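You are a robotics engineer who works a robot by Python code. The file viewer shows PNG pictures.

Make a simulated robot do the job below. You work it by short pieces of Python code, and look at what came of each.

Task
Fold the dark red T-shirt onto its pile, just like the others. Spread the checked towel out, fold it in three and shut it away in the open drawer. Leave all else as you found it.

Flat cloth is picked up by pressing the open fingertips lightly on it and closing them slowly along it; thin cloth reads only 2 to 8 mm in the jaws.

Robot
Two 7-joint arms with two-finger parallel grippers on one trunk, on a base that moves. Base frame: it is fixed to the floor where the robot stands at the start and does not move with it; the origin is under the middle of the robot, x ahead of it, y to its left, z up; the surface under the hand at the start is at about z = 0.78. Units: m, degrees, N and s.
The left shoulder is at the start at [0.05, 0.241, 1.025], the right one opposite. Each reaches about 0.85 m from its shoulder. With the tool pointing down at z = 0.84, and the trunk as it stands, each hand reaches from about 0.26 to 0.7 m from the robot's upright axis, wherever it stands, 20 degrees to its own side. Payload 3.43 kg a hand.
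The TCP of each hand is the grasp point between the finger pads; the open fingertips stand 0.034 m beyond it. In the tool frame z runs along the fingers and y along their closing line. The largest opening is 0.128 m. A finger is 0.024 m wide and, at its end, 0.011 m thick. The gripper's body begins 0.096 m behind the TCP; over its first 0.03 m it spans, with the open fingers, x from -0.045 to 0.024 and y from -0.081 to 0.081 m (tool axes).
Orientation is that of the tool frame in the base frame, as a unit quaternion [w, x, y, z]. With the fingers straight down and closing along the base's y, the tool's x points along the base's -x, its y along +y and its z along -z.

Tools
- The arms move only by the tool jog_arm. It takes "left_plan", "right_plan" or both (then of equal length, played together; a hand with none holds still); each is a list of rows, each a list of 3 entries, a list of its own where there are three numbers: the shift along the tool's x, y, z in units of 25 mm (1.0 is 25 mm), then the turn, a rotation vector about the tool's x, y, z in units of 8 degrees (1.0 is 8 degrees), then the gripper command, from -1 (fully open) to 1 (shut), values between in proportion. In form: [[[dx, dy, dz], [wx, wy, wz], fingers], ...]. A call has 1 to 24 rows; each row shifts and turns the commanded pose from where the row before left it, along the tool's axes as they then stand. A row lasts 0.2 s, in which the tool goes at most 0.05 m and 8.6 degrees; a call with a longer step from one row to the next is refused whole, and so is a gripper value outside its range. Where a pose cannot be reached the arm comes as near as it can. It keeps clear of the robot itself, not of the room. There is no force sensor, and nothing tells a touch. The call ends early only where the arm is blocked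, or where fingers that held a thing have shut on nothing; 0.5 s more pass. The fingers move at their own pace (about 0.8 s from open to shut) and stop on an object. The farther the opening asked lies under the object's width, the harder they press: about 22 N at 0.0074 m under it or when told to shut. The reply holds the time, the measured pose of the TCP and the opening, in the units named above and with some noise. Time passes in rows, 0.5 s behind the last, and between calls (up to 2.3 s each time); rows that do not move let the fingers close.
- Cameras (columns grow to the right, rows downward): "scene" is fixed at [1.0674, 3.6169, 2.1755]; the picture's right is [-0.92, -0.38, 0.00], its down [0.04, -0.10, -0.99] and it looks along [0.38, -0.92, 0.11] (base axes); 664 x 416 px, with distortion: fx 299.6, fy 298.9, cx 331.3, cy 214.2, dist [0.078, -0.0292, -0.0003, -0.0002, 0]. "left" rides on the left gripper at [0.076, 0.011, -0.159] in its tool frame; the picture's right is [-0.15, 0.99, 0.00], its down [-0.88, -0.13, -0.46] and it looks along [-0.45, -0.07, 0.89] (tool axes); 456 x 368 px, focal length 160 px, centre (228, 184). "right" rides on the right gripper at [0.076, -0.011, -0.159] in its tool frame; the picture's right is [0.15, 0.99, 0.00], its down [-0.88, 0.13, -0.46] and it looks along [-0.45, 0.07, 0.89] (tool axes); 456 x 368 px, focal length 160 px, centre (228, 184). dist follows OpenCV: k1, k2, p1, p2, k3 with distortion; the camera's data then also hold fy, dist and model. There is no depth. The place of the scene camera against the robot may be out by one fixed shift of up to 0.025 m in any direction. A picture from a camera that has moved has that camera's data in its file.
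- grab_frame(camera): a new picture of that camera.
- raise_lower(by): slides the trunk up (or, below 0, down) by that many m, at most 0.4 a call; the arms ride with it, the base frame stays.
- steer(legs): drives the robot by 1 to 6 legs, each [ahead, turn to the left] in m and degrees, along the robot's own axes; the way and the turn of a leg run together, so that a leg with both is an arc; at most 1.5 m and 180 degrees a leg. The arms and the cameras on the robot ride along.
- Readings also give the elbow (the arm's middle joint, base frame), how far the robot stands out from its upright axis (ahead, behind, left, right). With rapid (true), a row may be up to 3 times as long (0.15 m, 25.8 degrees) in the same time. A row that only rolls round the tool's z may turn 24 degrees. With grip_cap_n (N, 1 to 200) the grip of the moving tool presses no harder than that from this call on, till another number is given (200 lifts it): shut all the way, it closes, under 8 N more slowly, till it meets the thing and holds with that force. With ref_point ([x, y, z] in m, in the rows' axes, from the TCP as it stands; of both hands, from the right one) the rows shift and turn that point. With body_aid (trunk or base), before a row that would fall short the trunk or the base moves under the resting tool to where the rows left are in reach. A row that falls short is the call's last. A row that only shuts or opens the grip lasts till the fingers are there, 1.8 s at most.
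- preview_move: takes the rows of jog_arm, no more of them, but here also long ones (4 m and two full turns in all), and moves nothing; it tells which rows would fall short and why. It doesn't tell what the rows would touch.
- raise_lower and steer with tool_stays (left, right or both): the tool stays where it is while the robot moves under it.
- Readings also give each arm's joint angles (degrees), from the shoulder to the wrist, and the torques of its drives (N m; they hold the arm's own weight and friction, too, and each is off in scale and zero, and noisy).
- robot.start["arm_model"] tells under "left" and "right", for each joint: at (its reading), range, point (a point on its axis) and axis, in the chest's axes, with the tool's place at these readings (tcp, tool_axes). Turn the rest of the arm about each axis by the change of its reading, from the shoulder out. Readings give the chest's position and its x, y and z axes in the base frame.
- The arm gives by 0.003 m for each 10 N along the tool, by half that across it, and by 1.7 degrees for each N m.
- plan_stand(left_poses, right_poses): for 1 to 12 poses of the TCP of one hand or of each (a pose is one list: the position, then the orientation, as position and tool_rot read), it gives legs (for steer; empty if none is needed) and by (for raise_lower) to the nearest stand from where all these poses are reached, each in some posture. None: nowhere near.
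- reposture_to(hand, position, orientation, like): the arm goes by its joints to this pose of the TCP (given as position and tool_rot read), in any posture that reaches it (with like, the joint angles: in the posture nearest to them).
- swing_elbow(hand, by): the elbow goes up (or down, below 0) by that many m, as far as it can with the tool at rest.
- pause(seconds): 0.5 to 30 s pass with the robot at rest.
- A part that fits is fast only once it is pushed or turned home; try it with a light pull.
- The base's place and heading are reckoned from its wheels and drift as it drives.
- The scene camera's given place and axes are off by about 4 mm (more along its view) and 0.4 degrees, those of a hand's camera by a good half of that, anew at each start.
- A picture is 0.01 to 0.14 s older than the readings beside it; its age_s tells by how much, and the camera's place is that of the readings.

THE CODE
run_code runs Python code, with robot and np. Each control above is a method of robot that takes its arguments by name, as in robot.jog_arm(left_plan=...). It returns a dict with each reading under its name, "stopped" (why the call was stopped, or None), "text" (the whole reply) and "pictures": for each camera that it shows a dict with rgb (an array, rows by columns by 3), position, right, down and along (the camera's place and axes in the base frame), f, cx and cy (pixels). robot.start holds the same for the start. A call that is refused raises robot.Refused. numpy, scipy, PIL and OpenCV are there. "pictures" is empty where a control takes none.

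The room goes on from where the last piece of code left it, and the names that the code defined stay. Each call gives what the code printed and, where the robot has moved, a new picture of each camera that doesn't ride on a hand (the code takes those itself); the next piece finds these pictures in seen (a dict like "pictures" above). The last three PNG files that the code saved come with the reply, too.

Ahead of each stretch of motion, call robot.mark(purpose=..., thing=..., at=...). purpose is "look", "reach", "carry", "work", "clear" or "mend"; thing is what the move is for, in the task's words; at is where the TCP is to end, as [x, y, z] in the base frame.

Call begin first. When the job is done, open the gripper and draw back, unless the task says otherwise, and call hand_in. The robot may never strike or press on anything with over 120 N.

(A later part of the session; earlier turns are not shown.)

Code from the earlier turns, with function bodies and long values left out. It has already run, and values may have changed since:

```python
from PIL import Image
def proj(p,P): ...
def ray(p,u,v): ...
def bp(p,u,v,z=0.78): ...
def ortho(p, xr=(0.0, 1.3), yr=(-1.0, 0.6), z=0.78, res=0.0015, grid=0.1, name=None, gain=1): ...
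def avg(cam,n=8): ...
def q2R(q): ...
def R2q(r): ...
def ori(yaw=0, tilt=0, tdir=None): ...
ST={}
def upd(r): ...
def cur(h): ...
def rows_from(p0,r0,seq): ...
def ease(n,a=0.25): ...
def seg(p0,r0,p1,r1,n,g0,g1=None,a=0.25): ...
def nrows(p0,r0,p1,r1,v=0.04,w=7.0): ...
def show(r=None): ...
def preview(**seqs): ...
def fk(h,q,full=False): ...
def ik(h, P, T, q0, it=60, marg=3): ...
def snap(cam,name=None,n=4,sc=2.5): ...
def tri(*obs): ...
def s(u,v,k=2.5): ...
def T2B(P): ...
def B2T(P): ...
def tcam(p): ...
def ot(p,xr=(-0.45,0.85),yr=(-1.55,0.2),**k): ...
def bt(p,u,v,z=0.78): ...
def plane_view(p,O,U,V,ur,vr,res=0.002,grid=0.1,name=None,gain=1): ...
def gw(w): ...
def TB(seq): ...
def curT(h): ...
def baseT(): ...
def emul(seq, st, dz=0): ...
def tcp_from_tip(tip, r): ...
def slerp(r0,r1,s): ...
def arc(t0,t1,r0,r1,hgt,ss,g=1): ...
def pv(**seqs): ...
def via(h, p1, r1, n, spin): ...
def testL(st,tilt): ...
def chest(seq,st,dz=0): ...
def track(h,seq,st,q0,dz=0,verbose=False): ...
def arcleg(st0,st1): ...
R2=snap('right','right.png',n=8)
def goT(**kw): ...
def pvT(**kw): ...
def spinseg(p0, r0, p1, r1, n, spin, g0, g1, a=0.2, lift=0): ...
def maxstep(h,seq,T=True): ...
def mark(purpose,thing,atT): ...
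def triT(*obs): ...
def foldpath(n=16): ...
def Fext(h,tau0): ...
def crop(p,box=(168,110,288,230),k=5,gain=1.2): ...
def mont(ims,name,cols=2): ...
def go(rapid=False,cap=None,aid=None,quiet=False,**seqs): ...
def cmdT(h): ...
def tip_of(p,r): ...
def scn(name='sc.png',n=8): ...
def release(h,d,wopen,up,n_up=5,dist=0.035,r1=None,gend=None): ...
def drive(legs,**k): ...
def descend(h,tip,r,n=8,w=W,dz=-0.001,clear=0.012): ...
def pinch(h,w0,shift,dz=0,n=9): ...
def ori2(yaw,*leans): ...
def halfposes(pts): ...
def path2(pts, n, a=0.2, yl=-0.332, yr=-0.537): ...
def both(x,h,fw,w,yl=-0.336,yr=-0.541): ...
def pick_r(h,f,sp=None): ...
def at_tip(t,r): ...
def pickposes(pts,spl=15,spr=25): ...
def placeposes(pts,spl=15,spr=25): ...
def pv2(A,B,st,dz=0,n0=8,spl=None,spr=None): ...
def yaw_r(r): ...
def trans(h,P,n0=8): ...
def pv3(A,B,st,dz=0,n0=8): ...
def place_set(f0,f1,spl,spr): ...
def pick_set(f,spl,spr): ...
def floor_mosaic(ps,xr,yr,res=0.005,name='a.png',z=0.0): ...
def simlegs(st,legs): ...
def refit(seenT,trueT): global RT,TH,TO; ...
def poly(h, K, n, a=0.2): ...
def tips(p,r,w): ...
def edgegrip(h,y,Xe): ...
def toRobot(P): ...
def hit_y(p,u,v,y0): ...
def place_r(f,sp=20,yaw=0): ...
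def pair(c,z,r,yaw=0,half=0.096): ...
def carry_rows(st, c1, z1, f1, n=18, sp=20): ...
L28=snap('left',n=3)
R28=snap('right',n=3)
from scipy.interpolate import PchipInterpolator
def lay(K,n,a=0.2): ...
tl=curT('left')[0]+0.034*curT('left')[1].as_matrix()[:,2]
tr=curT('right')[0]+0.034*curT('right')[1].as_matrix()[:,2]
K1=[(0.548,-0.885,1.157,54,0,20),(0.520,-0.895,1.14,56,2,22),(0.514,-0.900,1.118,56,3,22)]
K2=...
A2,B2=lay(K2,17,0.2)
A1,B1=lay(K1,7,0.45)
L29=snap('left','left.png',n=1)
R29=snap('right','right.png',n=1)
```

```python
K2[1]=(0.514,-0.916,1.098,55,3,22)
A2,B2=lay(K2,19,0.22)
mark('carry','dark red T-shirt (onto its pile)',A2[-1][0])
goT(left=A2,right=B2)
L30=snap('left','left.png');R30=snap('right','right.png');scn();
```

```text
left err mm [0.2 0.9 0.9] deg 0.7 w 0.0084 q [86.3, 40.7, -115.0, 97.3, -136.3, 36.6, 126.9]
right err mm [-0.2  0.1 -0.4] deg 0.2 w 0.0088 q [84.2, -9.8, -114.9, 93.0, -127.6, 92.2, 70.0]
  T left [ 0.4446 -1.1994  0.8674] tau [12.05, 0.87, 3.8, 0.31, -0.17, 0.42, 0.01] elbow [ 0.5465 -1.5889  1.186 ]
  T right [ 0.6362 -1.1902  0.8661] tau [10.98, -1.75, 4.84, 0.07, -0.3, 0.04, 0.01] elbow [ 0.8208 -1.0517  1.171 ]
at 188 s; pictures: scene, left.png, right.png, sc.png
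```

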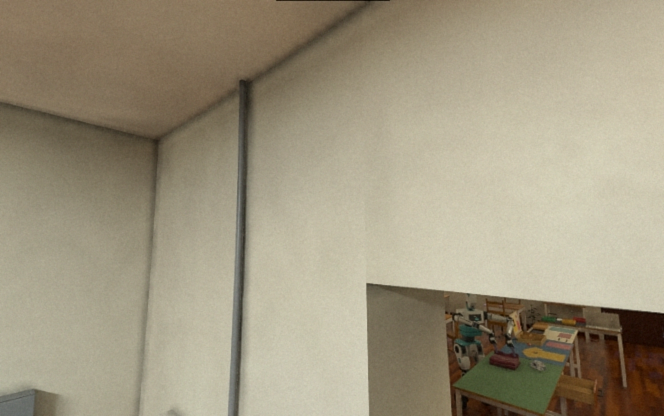

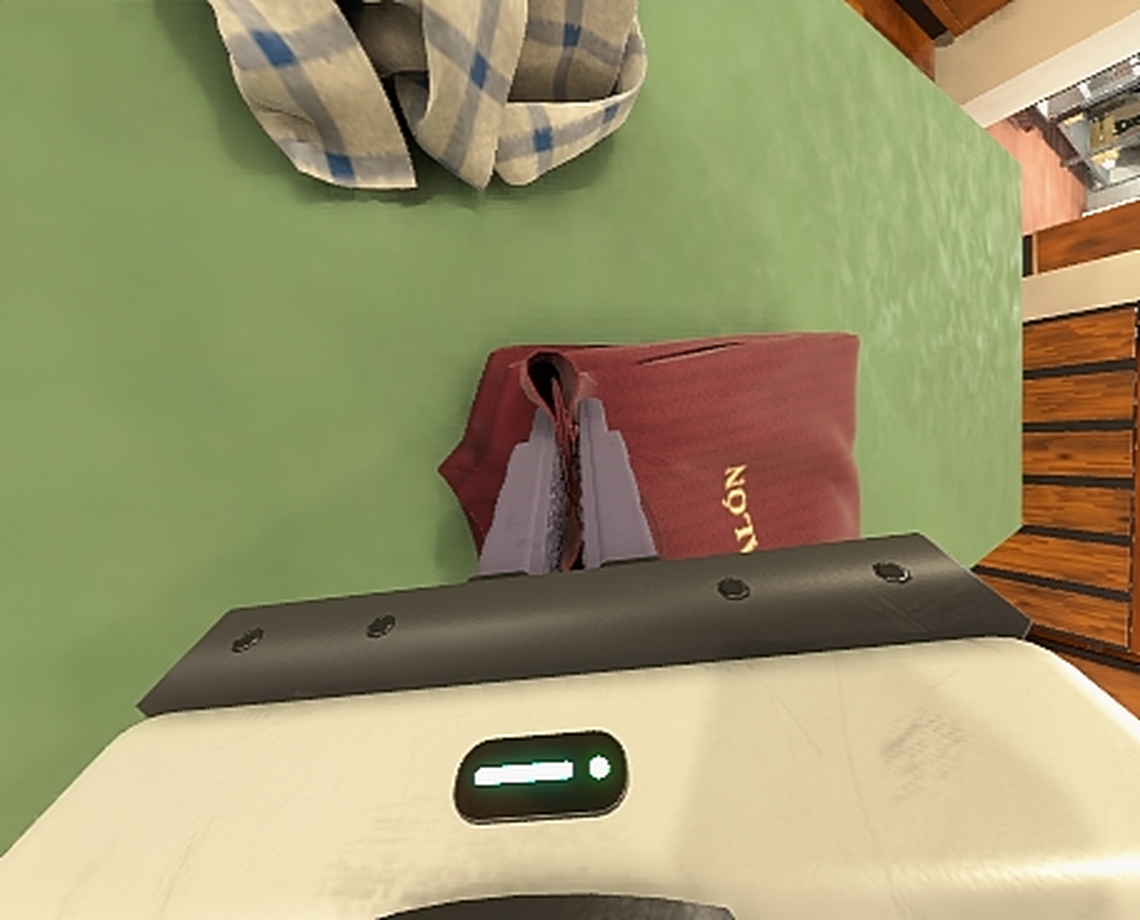

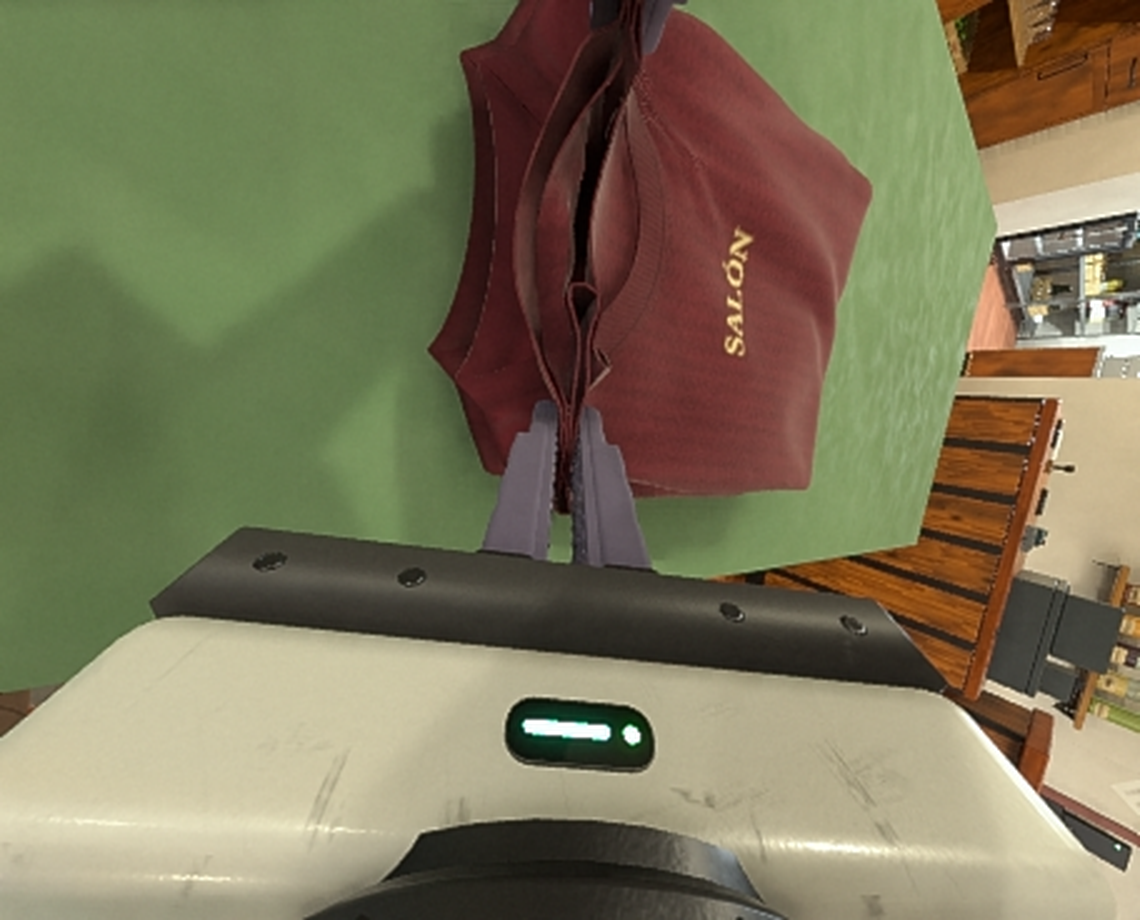

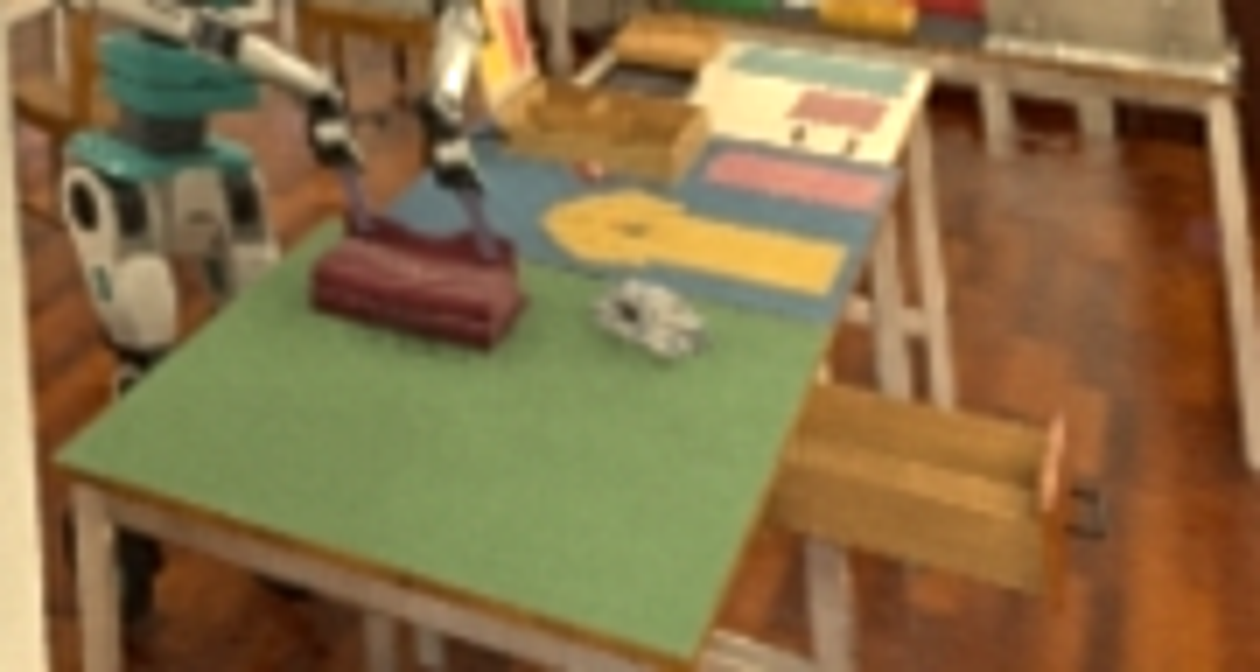

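```python
print('fold corner front',triT((L30,858,336),(R30,871,189)))
print('N',triT((L30,736,468),(R30,742,230)))
print('pile neck tip',triT((L30,438,470),(R30,461,55)),bt(R30,*s(428,350),z=0.805))
print('fold corner far',bt(R30,*s(808,488),z=0.83))
mont([ot(L30,(0.25,0.8),(-1.35,-0.8),z=0.83,res=0.001,grid=0.05),ot(R30,(0.25,0.8),(-1.35,-0.8),z=0.83,res=0.001,grid=0.05,gain=1.4)],'b.png',2)
```

```text
fold corner front (array([ 0.3846, -0.9143,  0.8562]), np.float64(2.5))
N (array([ 0.4744, -1.0548,  0.8387]), np.float64(2.3))
pile neck tip (array([ 0.4521, -1.238 ,  0.7802]), np.float64(0.6)) [ 0.6008 -1.2395  0.805 ]
fold corner far [ 0.6436 -0.8438  0.83  ]
at 188 s; pictures: b.png
```

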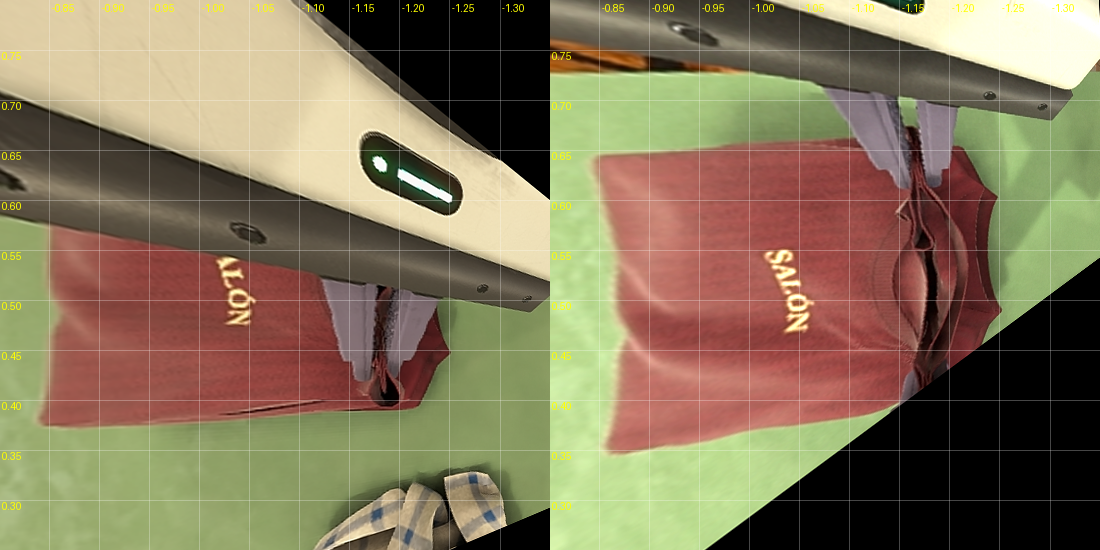

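```python
K=[(0.528,-1.184,0.836,34,0.0),(0.528,-1.186,0.836,34,0.022),(0.528,-1.190,0.838,33,0.036),(0.528,-1.200,0.840,31,0.040),(0.528,-1.214,0.846,28,0.040),(0.526,-1.226,0.862,25,0.040),(0.522,-1.228,0.89,22,0.040),(0.515,-1.215,0.925,18,0.045),(0.505,-1.19,0.955,14,0.05),(0.497,-1.165,0.98,10,0.055),(0.49,-1.15,0.995,8,0.06)]
P=[[(p,r,gw(w)) for p,r,g in pair((x,y),z,place_r(f,20,3),3)] for x,y,z,f,w in K]
A=[a for a,b in P];B=[b for a,b in P]
t=pvT(left=A,right=B);print(t)
if 'every' in t:
    mark('clear','dark red T-shirt',A[-1][0]); goT(left=A,right=B)
    L31=snap('left','left.png');R31=snap('right','right.png');scn();
```

```text
every row is in reach
left err mm [-0.3 -0.2  0.2] deg 0.3 w 0.0596 q [105.9, 18.1, -111.1, 68.5, -89.5, 71.5, 87.5]
right err mm [-1.  -0.3 -0.2] deg 0.3 w 0.0603 q [93.8, 12.3, -87.9, 96.9, -106.2, 85.1, 48.4]
  T left [ 0.4058 -1.1591  1.0268] tau [17.14, 0.47, 4.92, -1.5, -0.61, -0.22, 0.15] elbow [ 0.5674 -1.4719  1.286 ]
  T right [ 0.5969 -1.1495  1.0264] tau [13.63, -0.22, 5.72, -0.25, -0.4, -0.07, 0.0] elbow [ 0.8783 -0.9496  1.232 ]
at 193 s; pictures: scene, left.png, right.png, sc.png
```

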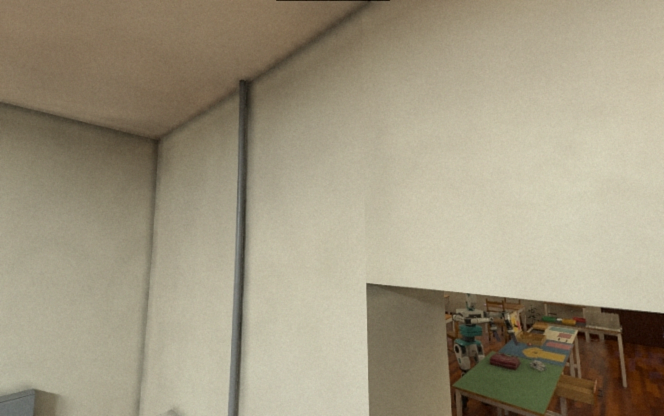

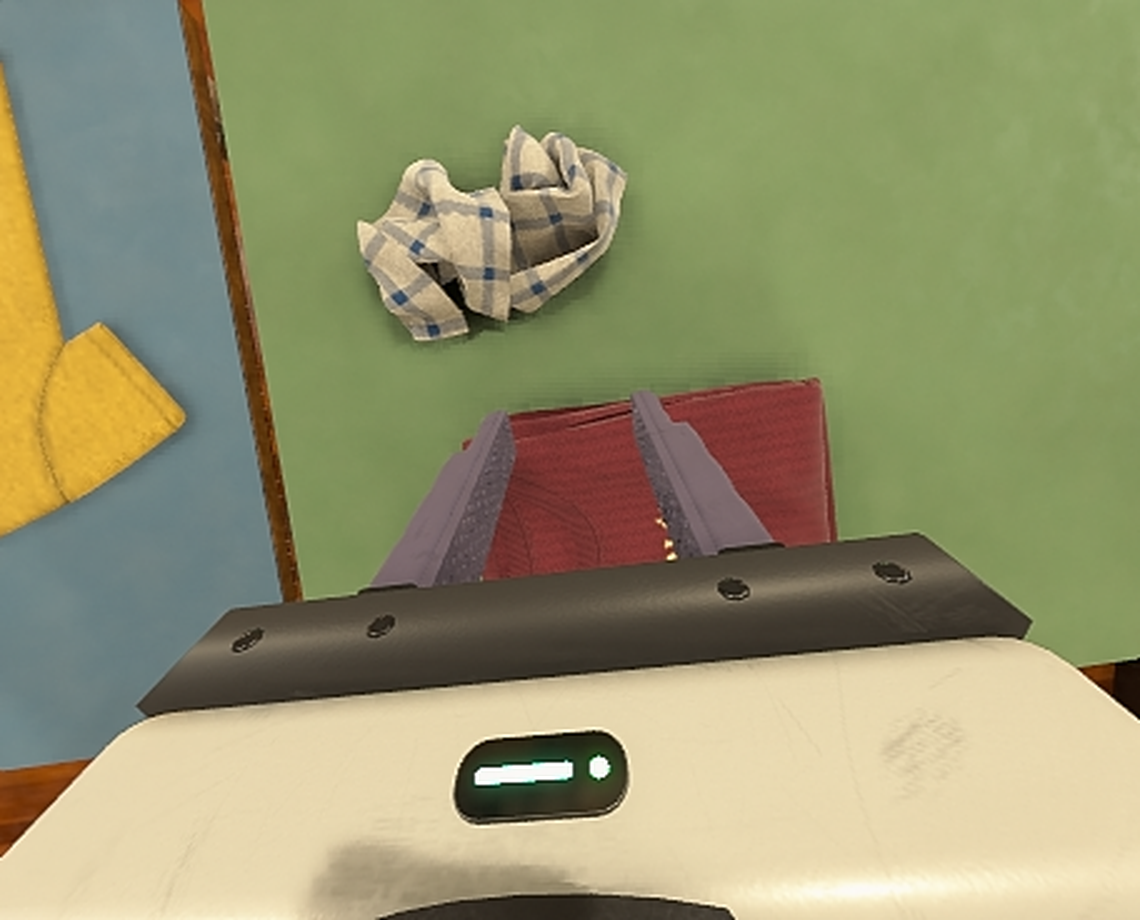

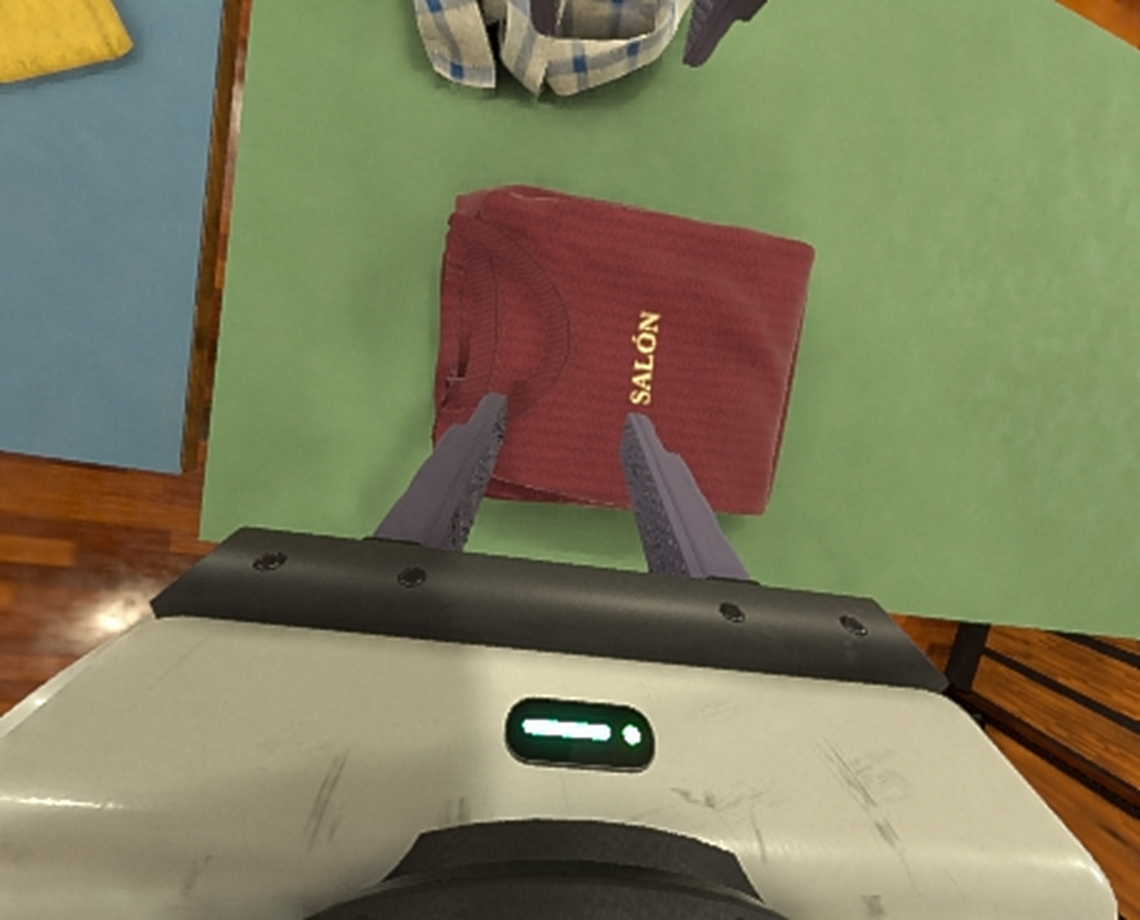

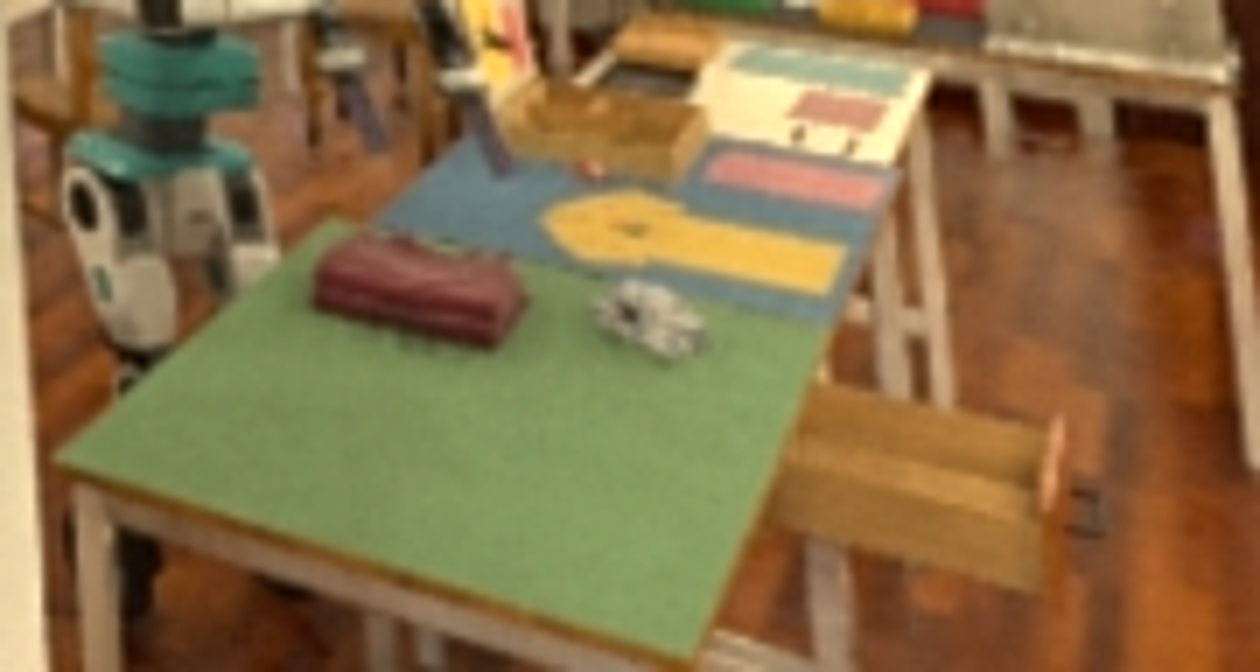

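```python
L31=snap('left',n=12);R31=snap('right',n=8)
print('fold corner front',triT((L31,820,380),(R31,814,247)),'N',triT((L31,660,520),(R31,650,313)))
ot(R31,(0.3,0.8),(-1.35,-0.8),z=0.83,res=0.0008,grid=0.05,gain=1.4,name='b.png')
crop(L31,(132,40,262,145),9,1.15).save('a.png')
crop(L30,(75,0,270,90),6,1.15).save('c.png')
for a,b in[((468,333),(494,88)),((506,321),(538,95)),((417,340),(445,80))]: print(triT((L31,*a),(R31,*b)))
```

```text
fold corner front (array([ 0.3775, -0.9125,  0.8444]), np.float64(2.1)) N (array([ 0.4857, -1.0763,  0.8769]), np.float64(0.3))
(array([ 0.3009, -1.234 ,  0.7826]), np.float64(0.0))
(array([ 0.2908, -1.1949,  0.7786]), np.float64(0.2))
(array([ 0.304 , -1.2816,  0.7774]), np.float64(1.8))
at 193 s; pictures: b.png, a.png, c.png
```

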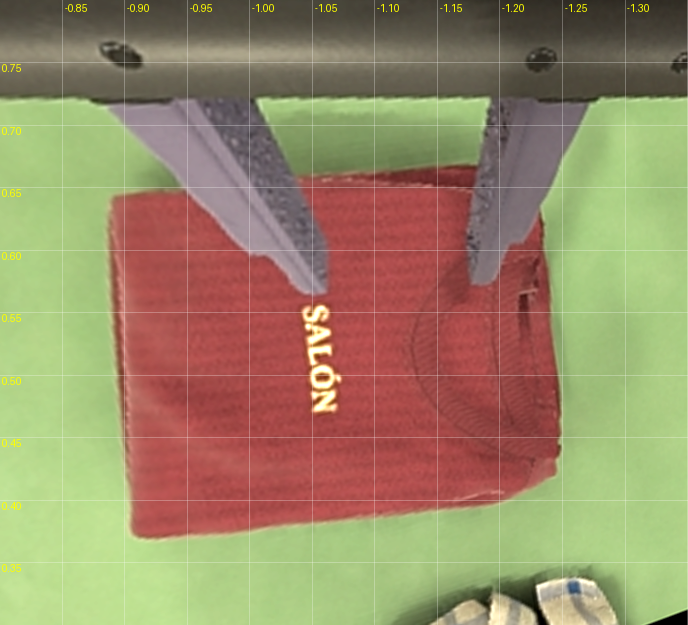

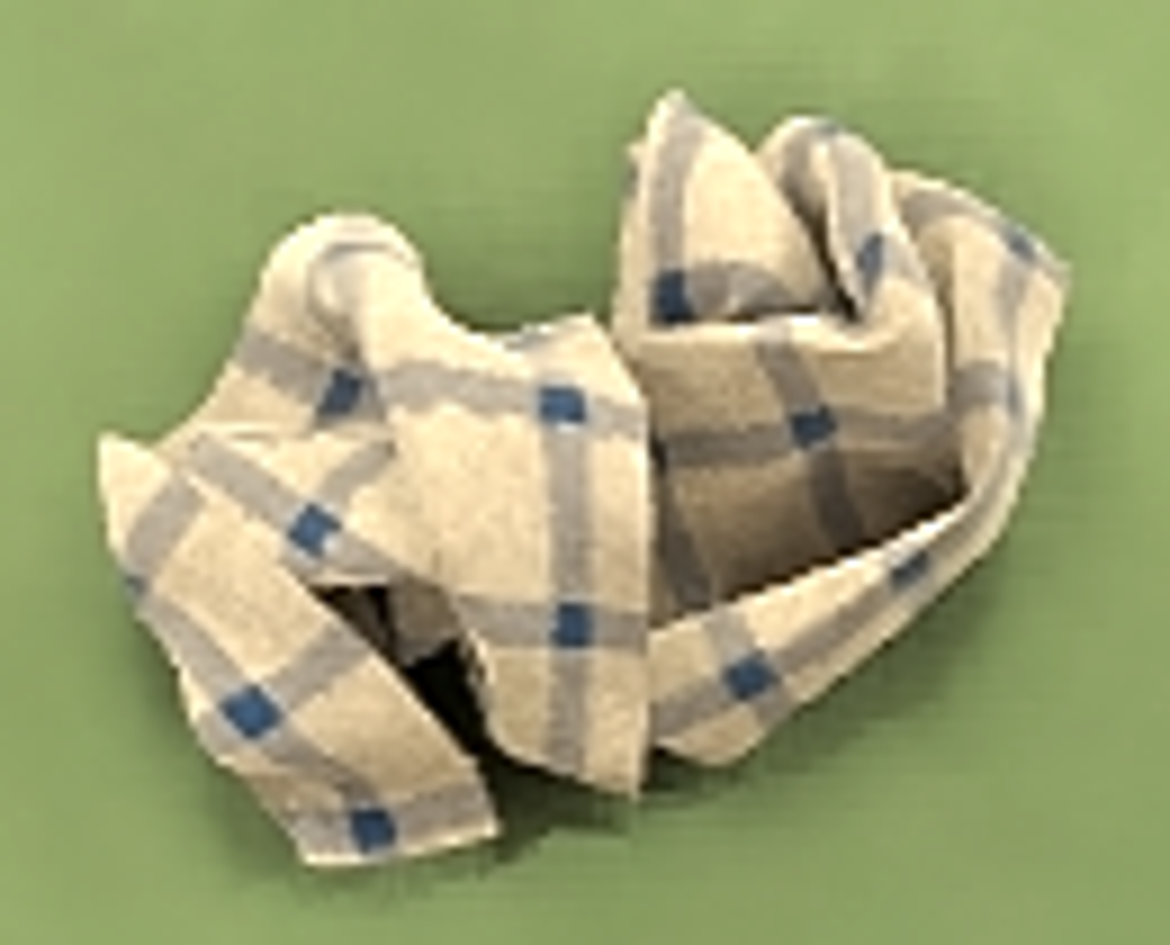

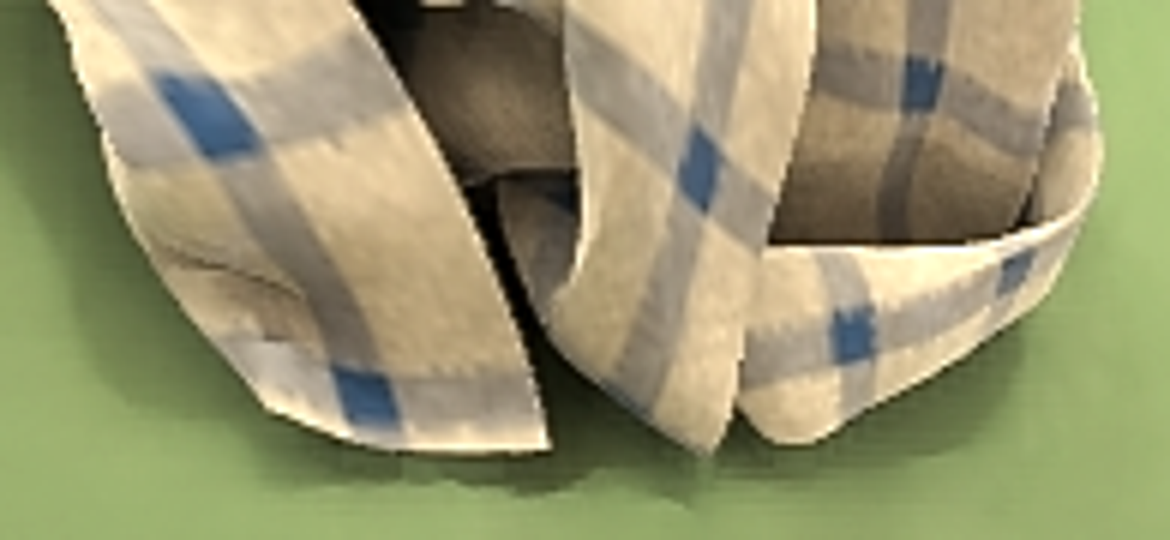

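```python
def c2(u,v,box,k): return ((u+0.5)/k-0.5+box[0],(v+0.5)/k-0.5+box[1])
def triP(*obs):
    X,e=tri(*obs); return np.round(B2T(X),4),float(np.abs(e).max())
b31=(132,40);b30=(75,0)
for nm,a,b in[('cornerA',(497,835),(550,447)),('blue0',(372,828),(366,398)),('blue1',(250,712),(210,117)),('blue2',(572,625),(698,168)),('blue3',(750,676),(853,337)),('blue4',(812,426),(921,83)),('tipC',(637,798),(710,455)),('edge end',(305,862),(265,405))]:
    print(nm,triP((L31,*c2(*a,b31,9)),(L30,*c2(*b,b30,6))))
mont([ot(L31,(0.05,0.4),(-1.4,-1.0),z=0.80,res=0.0006,grid=0.05),ot(L30,(0.05,0.4),(-1.4,-1.0),z=0.80,res=0.0006,grid=0.05)],'a.png')
crop(R2,(28,18,115,115),9,1.2).save('b.png')
```

```text
cornerA (array([ 0.3009, -1.2333,  0.7917]), 0.5)
blue0 (array([ 0.2956, -1.2677,  0.7858]), 0.6)
blue1 (array([ 0.2718, -1.2881,  0.8139]), 1.0)
blue2 (array([ 0.2584, -1.2049,  0.8237]), 0.8)
blue3 (array([ 0.2676, -1.1612,  0.8056]), 0.5)
blue4 (array([ 0.2101, -1.1403,  0.8143]), 0.7)
tipC (array([ 0.2929, -1.1946,  0.7886]), 0.4)
edge end (array([ 0.3042, -1.2856,  0.7907]), 1.0)
at 193 s; pictures: a.png, b.png
```

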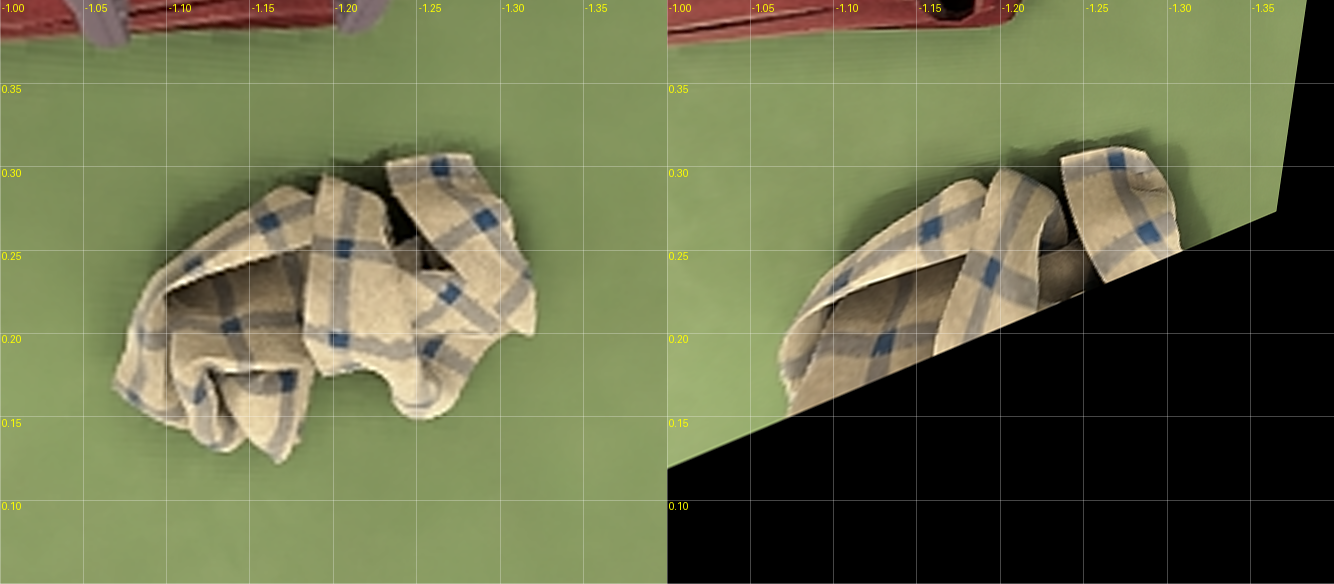

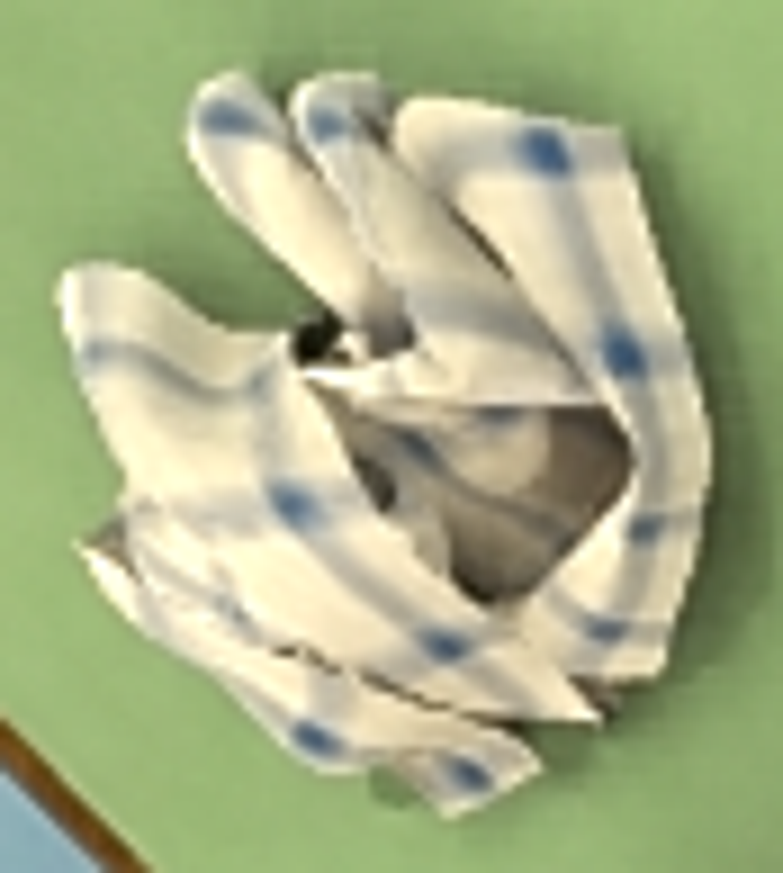

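```python
print(ST['stands out'])
legs=[[-0.09,0],[0,-57.8],[1.39,0],[0.55,90]];print(simlegs(baseT(),legs))
mark('reach','checked towel (from the front of the table)',[0.30,-1.234,0.82])
drive(legs)
L32=snap('left');R32=snap('right')
mont([Image.fromarray(p['rgb']).resize((684,552)) for p in(L32,R32)],'a.png')
```

```text
[0.69, 0.28, 0.39, 0.34]
[array([  1.1  ,  -1.432, 147.779]), array([ 1.1  , -1.432, 89.979]), array([ 1.1  , -0.042, 89.979]), array([  0.75 ,   0.309, 179.979])]
stopped None base [  0.79    0.305 180.379] out [0.69, 0.28, 0.39, 0.34]
at 207 s; pictures: scene, a.png
```

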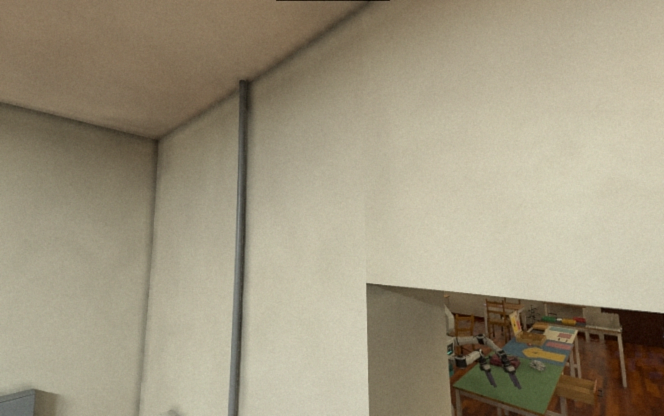

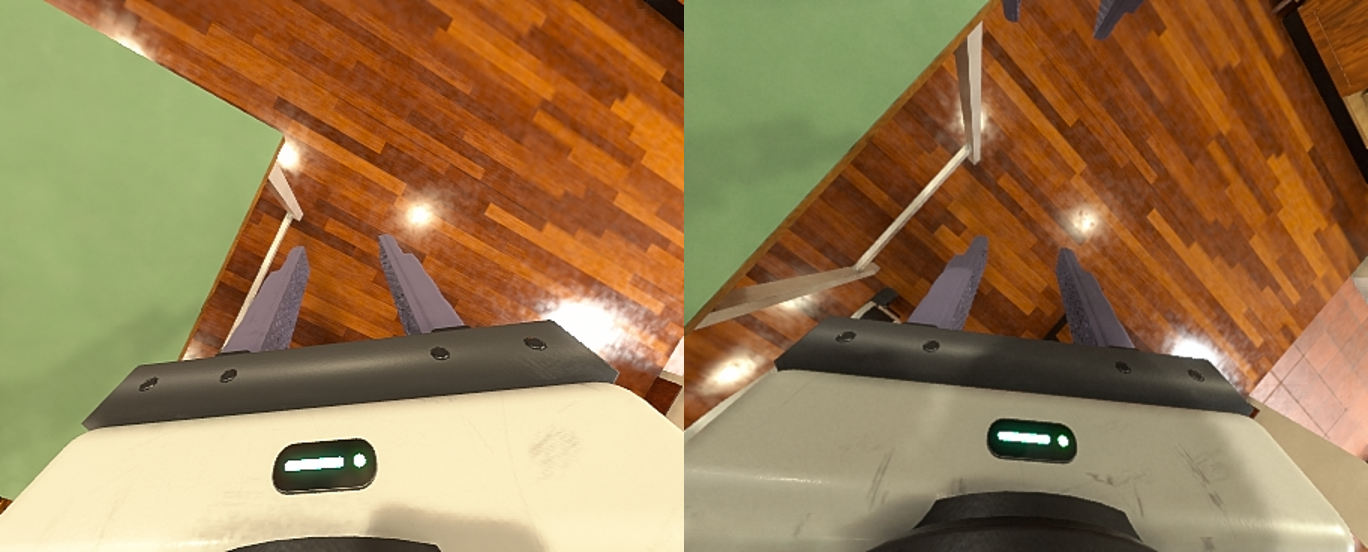

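```python
c=bt(L32,*s(283,134,1.5)); e1=bt(L32,*s(45,0,1.5)); e2=bt(L32,*s(178,360,1.5)); print(c,e1,e2)
refit([c,e1,e2],[[0,0,0],[0,-np.linalg.norm(c-e1),0],[np.linalg.norm(c-e2),0,0]])
b=baseT()
legs=[[b[0]+0.10,180-b[2]],[0.53,90],[0.25,0],[0.42,70]];print(simlegs(b,legs))
```

```text
[-0.0049 -0.001   0.78  ] [-0.0006 -0.3734  0.78  ] [0.418 0.007 0.78 ]
frame -19.880541021188282 [0.5564 0.2949 0.    ] base [  0.8     0.293 179.481]
[array([ -0.1  ,   0.298, 180.   ]), array([ -0.437,  -0.04 , 270.   ]), array([ -0.437,  -0.29 , 270.   ]), array([ -0.211,  -0.613, 340.   ])]
at 207 s; pictures: none, as the robot has not moved
```

```python
drive([[b[0]+0.11,180-b[2]],[0.53,90],[0.22,0]])
b=list(baseT()); b[2]=(b[2]+180)%360-180
leg=arcleg(b,(-0.225,-0.605));print(b,leg,simlegs(b,[leg]))
```

```text
stopped None base [ -0.491  -0.257 -88.919] out [0.69, 0.28, 0.39, 0.34]
[np.float64(-0.4906065663830861), np.float64(-0.2569551466058447), -88.91945897881172] [0.46847986931490626, 72.53624047547464] [array([ -0.225,  -0.605, -16.383])]
at 217 s; pictures: scene
```

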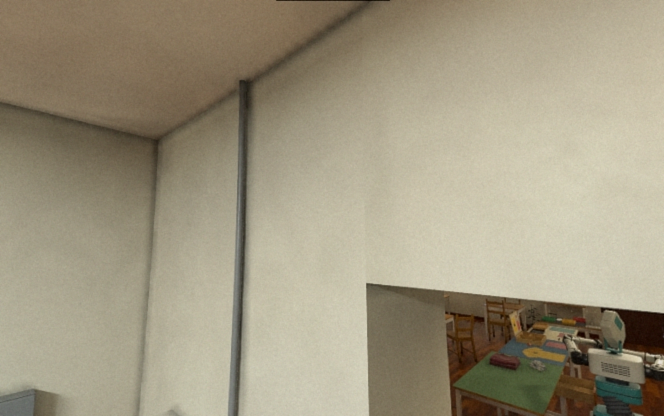

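```python
L33=snap('left','left.png',n=6);R33=snap('right','right.png',n=6)
print(curT('left')[0],curT('right')[0])
```

```text
[-0.3379 -0.8987  1.0259] [-0.4506 -0.7437  1.0265]
at 217 s; pictures: left.png, right.png
```

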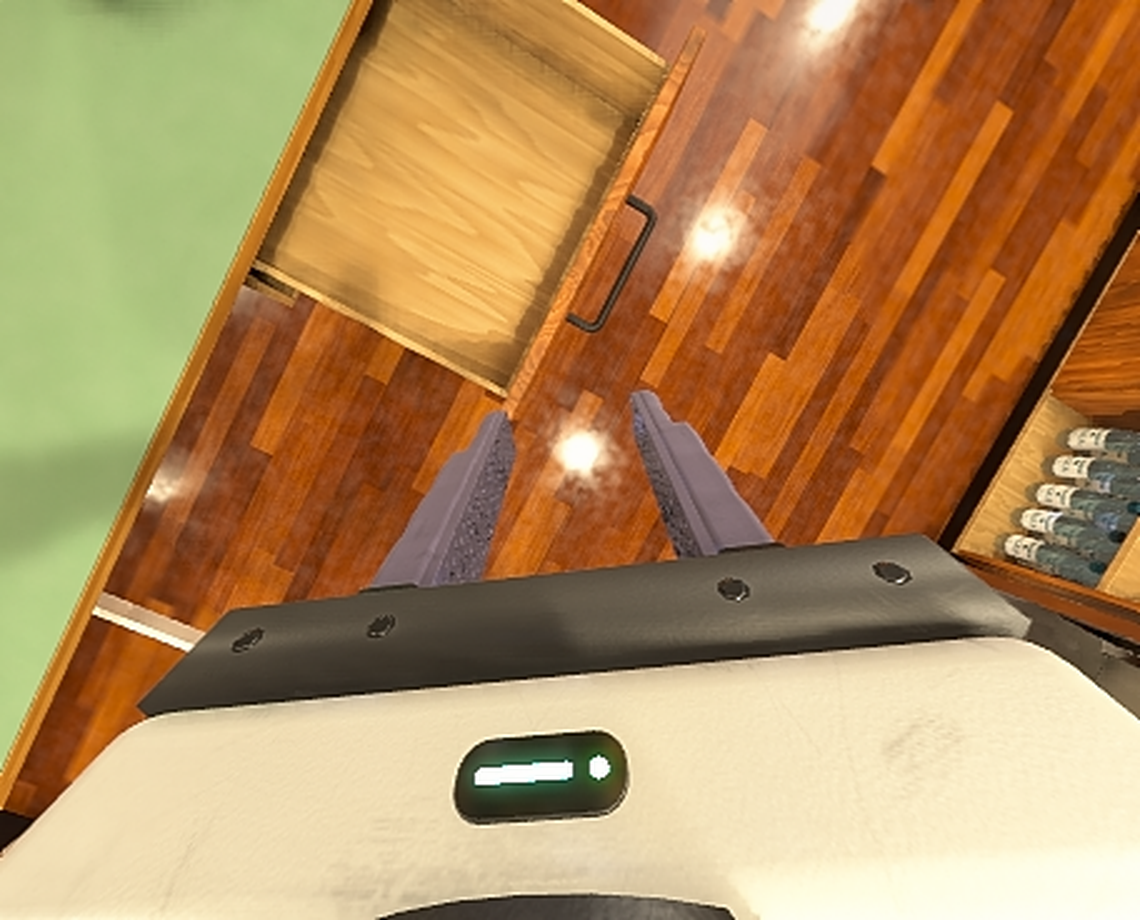

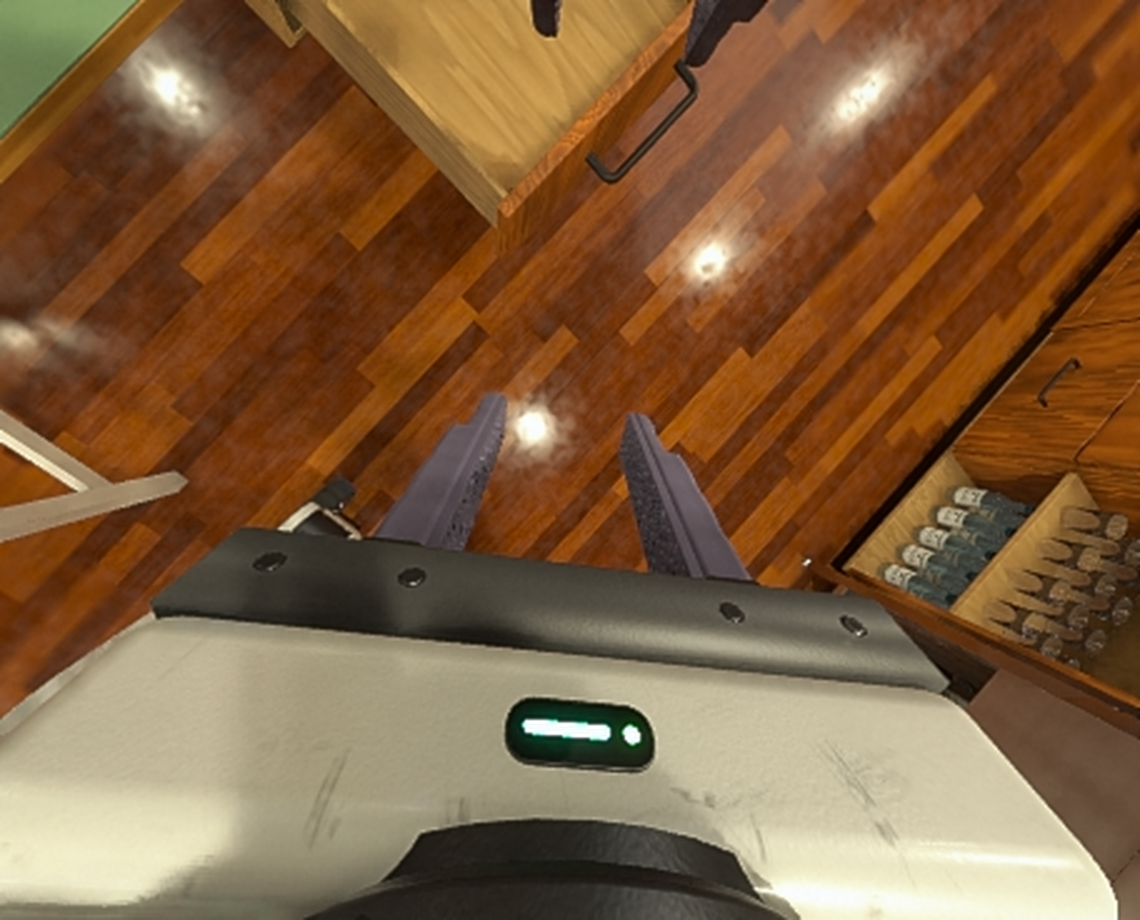

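```python
print('front edge',bt(L33,*s(351,0)),bt(L33,*s(0,778)),bt(R33,*s(0,140)),bt(R33,*s(146,0)))
print('panel top left',triT((L33,512,420),(R33,506,218)))
print('handle root L',triT((L33,568,318),(R33,589,157)),'handle bend L',triT((L33,594,329),(R33,612,179)))
print('handle root R',triT((L33,629,200),(R33,679,63)),'handle bend R',triT((L33,654,216),(R33,694,88)))
print('side top at front',triT((L33,504,399),(R33,501,205)))
print('rail end',triT((L33,292,305),(R33,291,47)))
for z in(0.72,0.74): print(z,[bt(L33,*s(*uv),z=z) for uv in[(704,30),(667,66),(565,0),(254,263)]])
for z in(0.58,0.6,0.62): print('floor',z,[bt(L33,*s(*uv),z=z) for uv in[(617,135),(470,0),(505,385)]])
```

```text
front edge [ 0.0073 -1.1588  0.78  ] [-0.0085 -0.3209  0.78  ] [-0.0074 -0.6201  0.78  ] [-0.0081 -0.7772  0.78  ]
panel top left (array([-0.2915, -0.889 ,  0.735 ]), np.float64(1.0))
handle root L (array([-0.2917, -1.0382,  0.6688]), np.float64(0.4)) handle bend L (array([-0.3282, -1.0429,  0.6693]), np.float64(0.3))
handle root R (array([-0.2897, -1.2061,  0.6656]), np.float64(0.5)) handle bend R (array([-0.3252, -1.2024,  0.6692]), np.float64(1.3))
side top at front (array([-0.2694, -0.9059,  0.7008]), np.float64(1.0))
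rail end (array([ 0.0611, -0.8819,  0.5798]), np.float64(0.3))
0.72 [array([-0.2788, -1.3761,  0.72  ]), array([-0.2613, -1.3217,  0.72  ]), array([-0.1335, -1.317 ,  0.72  ]), array([ 0.0288, -0.9076,  0.72  ])]
0.74 [array([-0.2804, -1.3566,  0.74  ]), array([-0.2636, -1.3044,  0.74  ]), array([-0.1411, -1.2999,  0.74  ]), array([ 0.0144, -0.9075,  0.74  ])]
floor 0.58 [array([-0.2279, -1.3236,  0.58  ]), array([ 0.0292, -1.3651,  0.58  ]), array([-0.2526, -0.9271,  0.58  ])]
floor 0.6 [array([-0.2308, -1.3101,  0.6   ]), array([ 0.0181, -1.3503,  0.6   ]), array([-0.2546, -0.9264,  0.6   ])]
floor 0.62 [array([-0.2336, -1.2967,  0.62  ]), array([ 0.007 , -1.3355,  0.62  ]), array([-0.2567, -0.9257,  0.62  ])]
at 217 s; pictures: none, as the robot has not moved
```

```python
leg=arcleg(b,(-0.232,-0.592));print(leg,simlegs(b,[leg]))
drive([leg])
print(curT('left')[0],curT('right')[0])
L34=snap('left','left.png',n=4);R34=snap('right','right.png',n=4)
```

```text
[0.4534259020080086, 73.16489907628119] [array([ -0.232,  -0.592, -15.755])]
stopped None base [ -0.232  -0.598 -16.619] out [0.69, 0.28, 0.39, 0.34]
[ 0.4261 -0.6494  1.026 ] [ 0.2441 -0.7094  1.0266]
at 221 s; pictures: scene, left.png, right.png
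```

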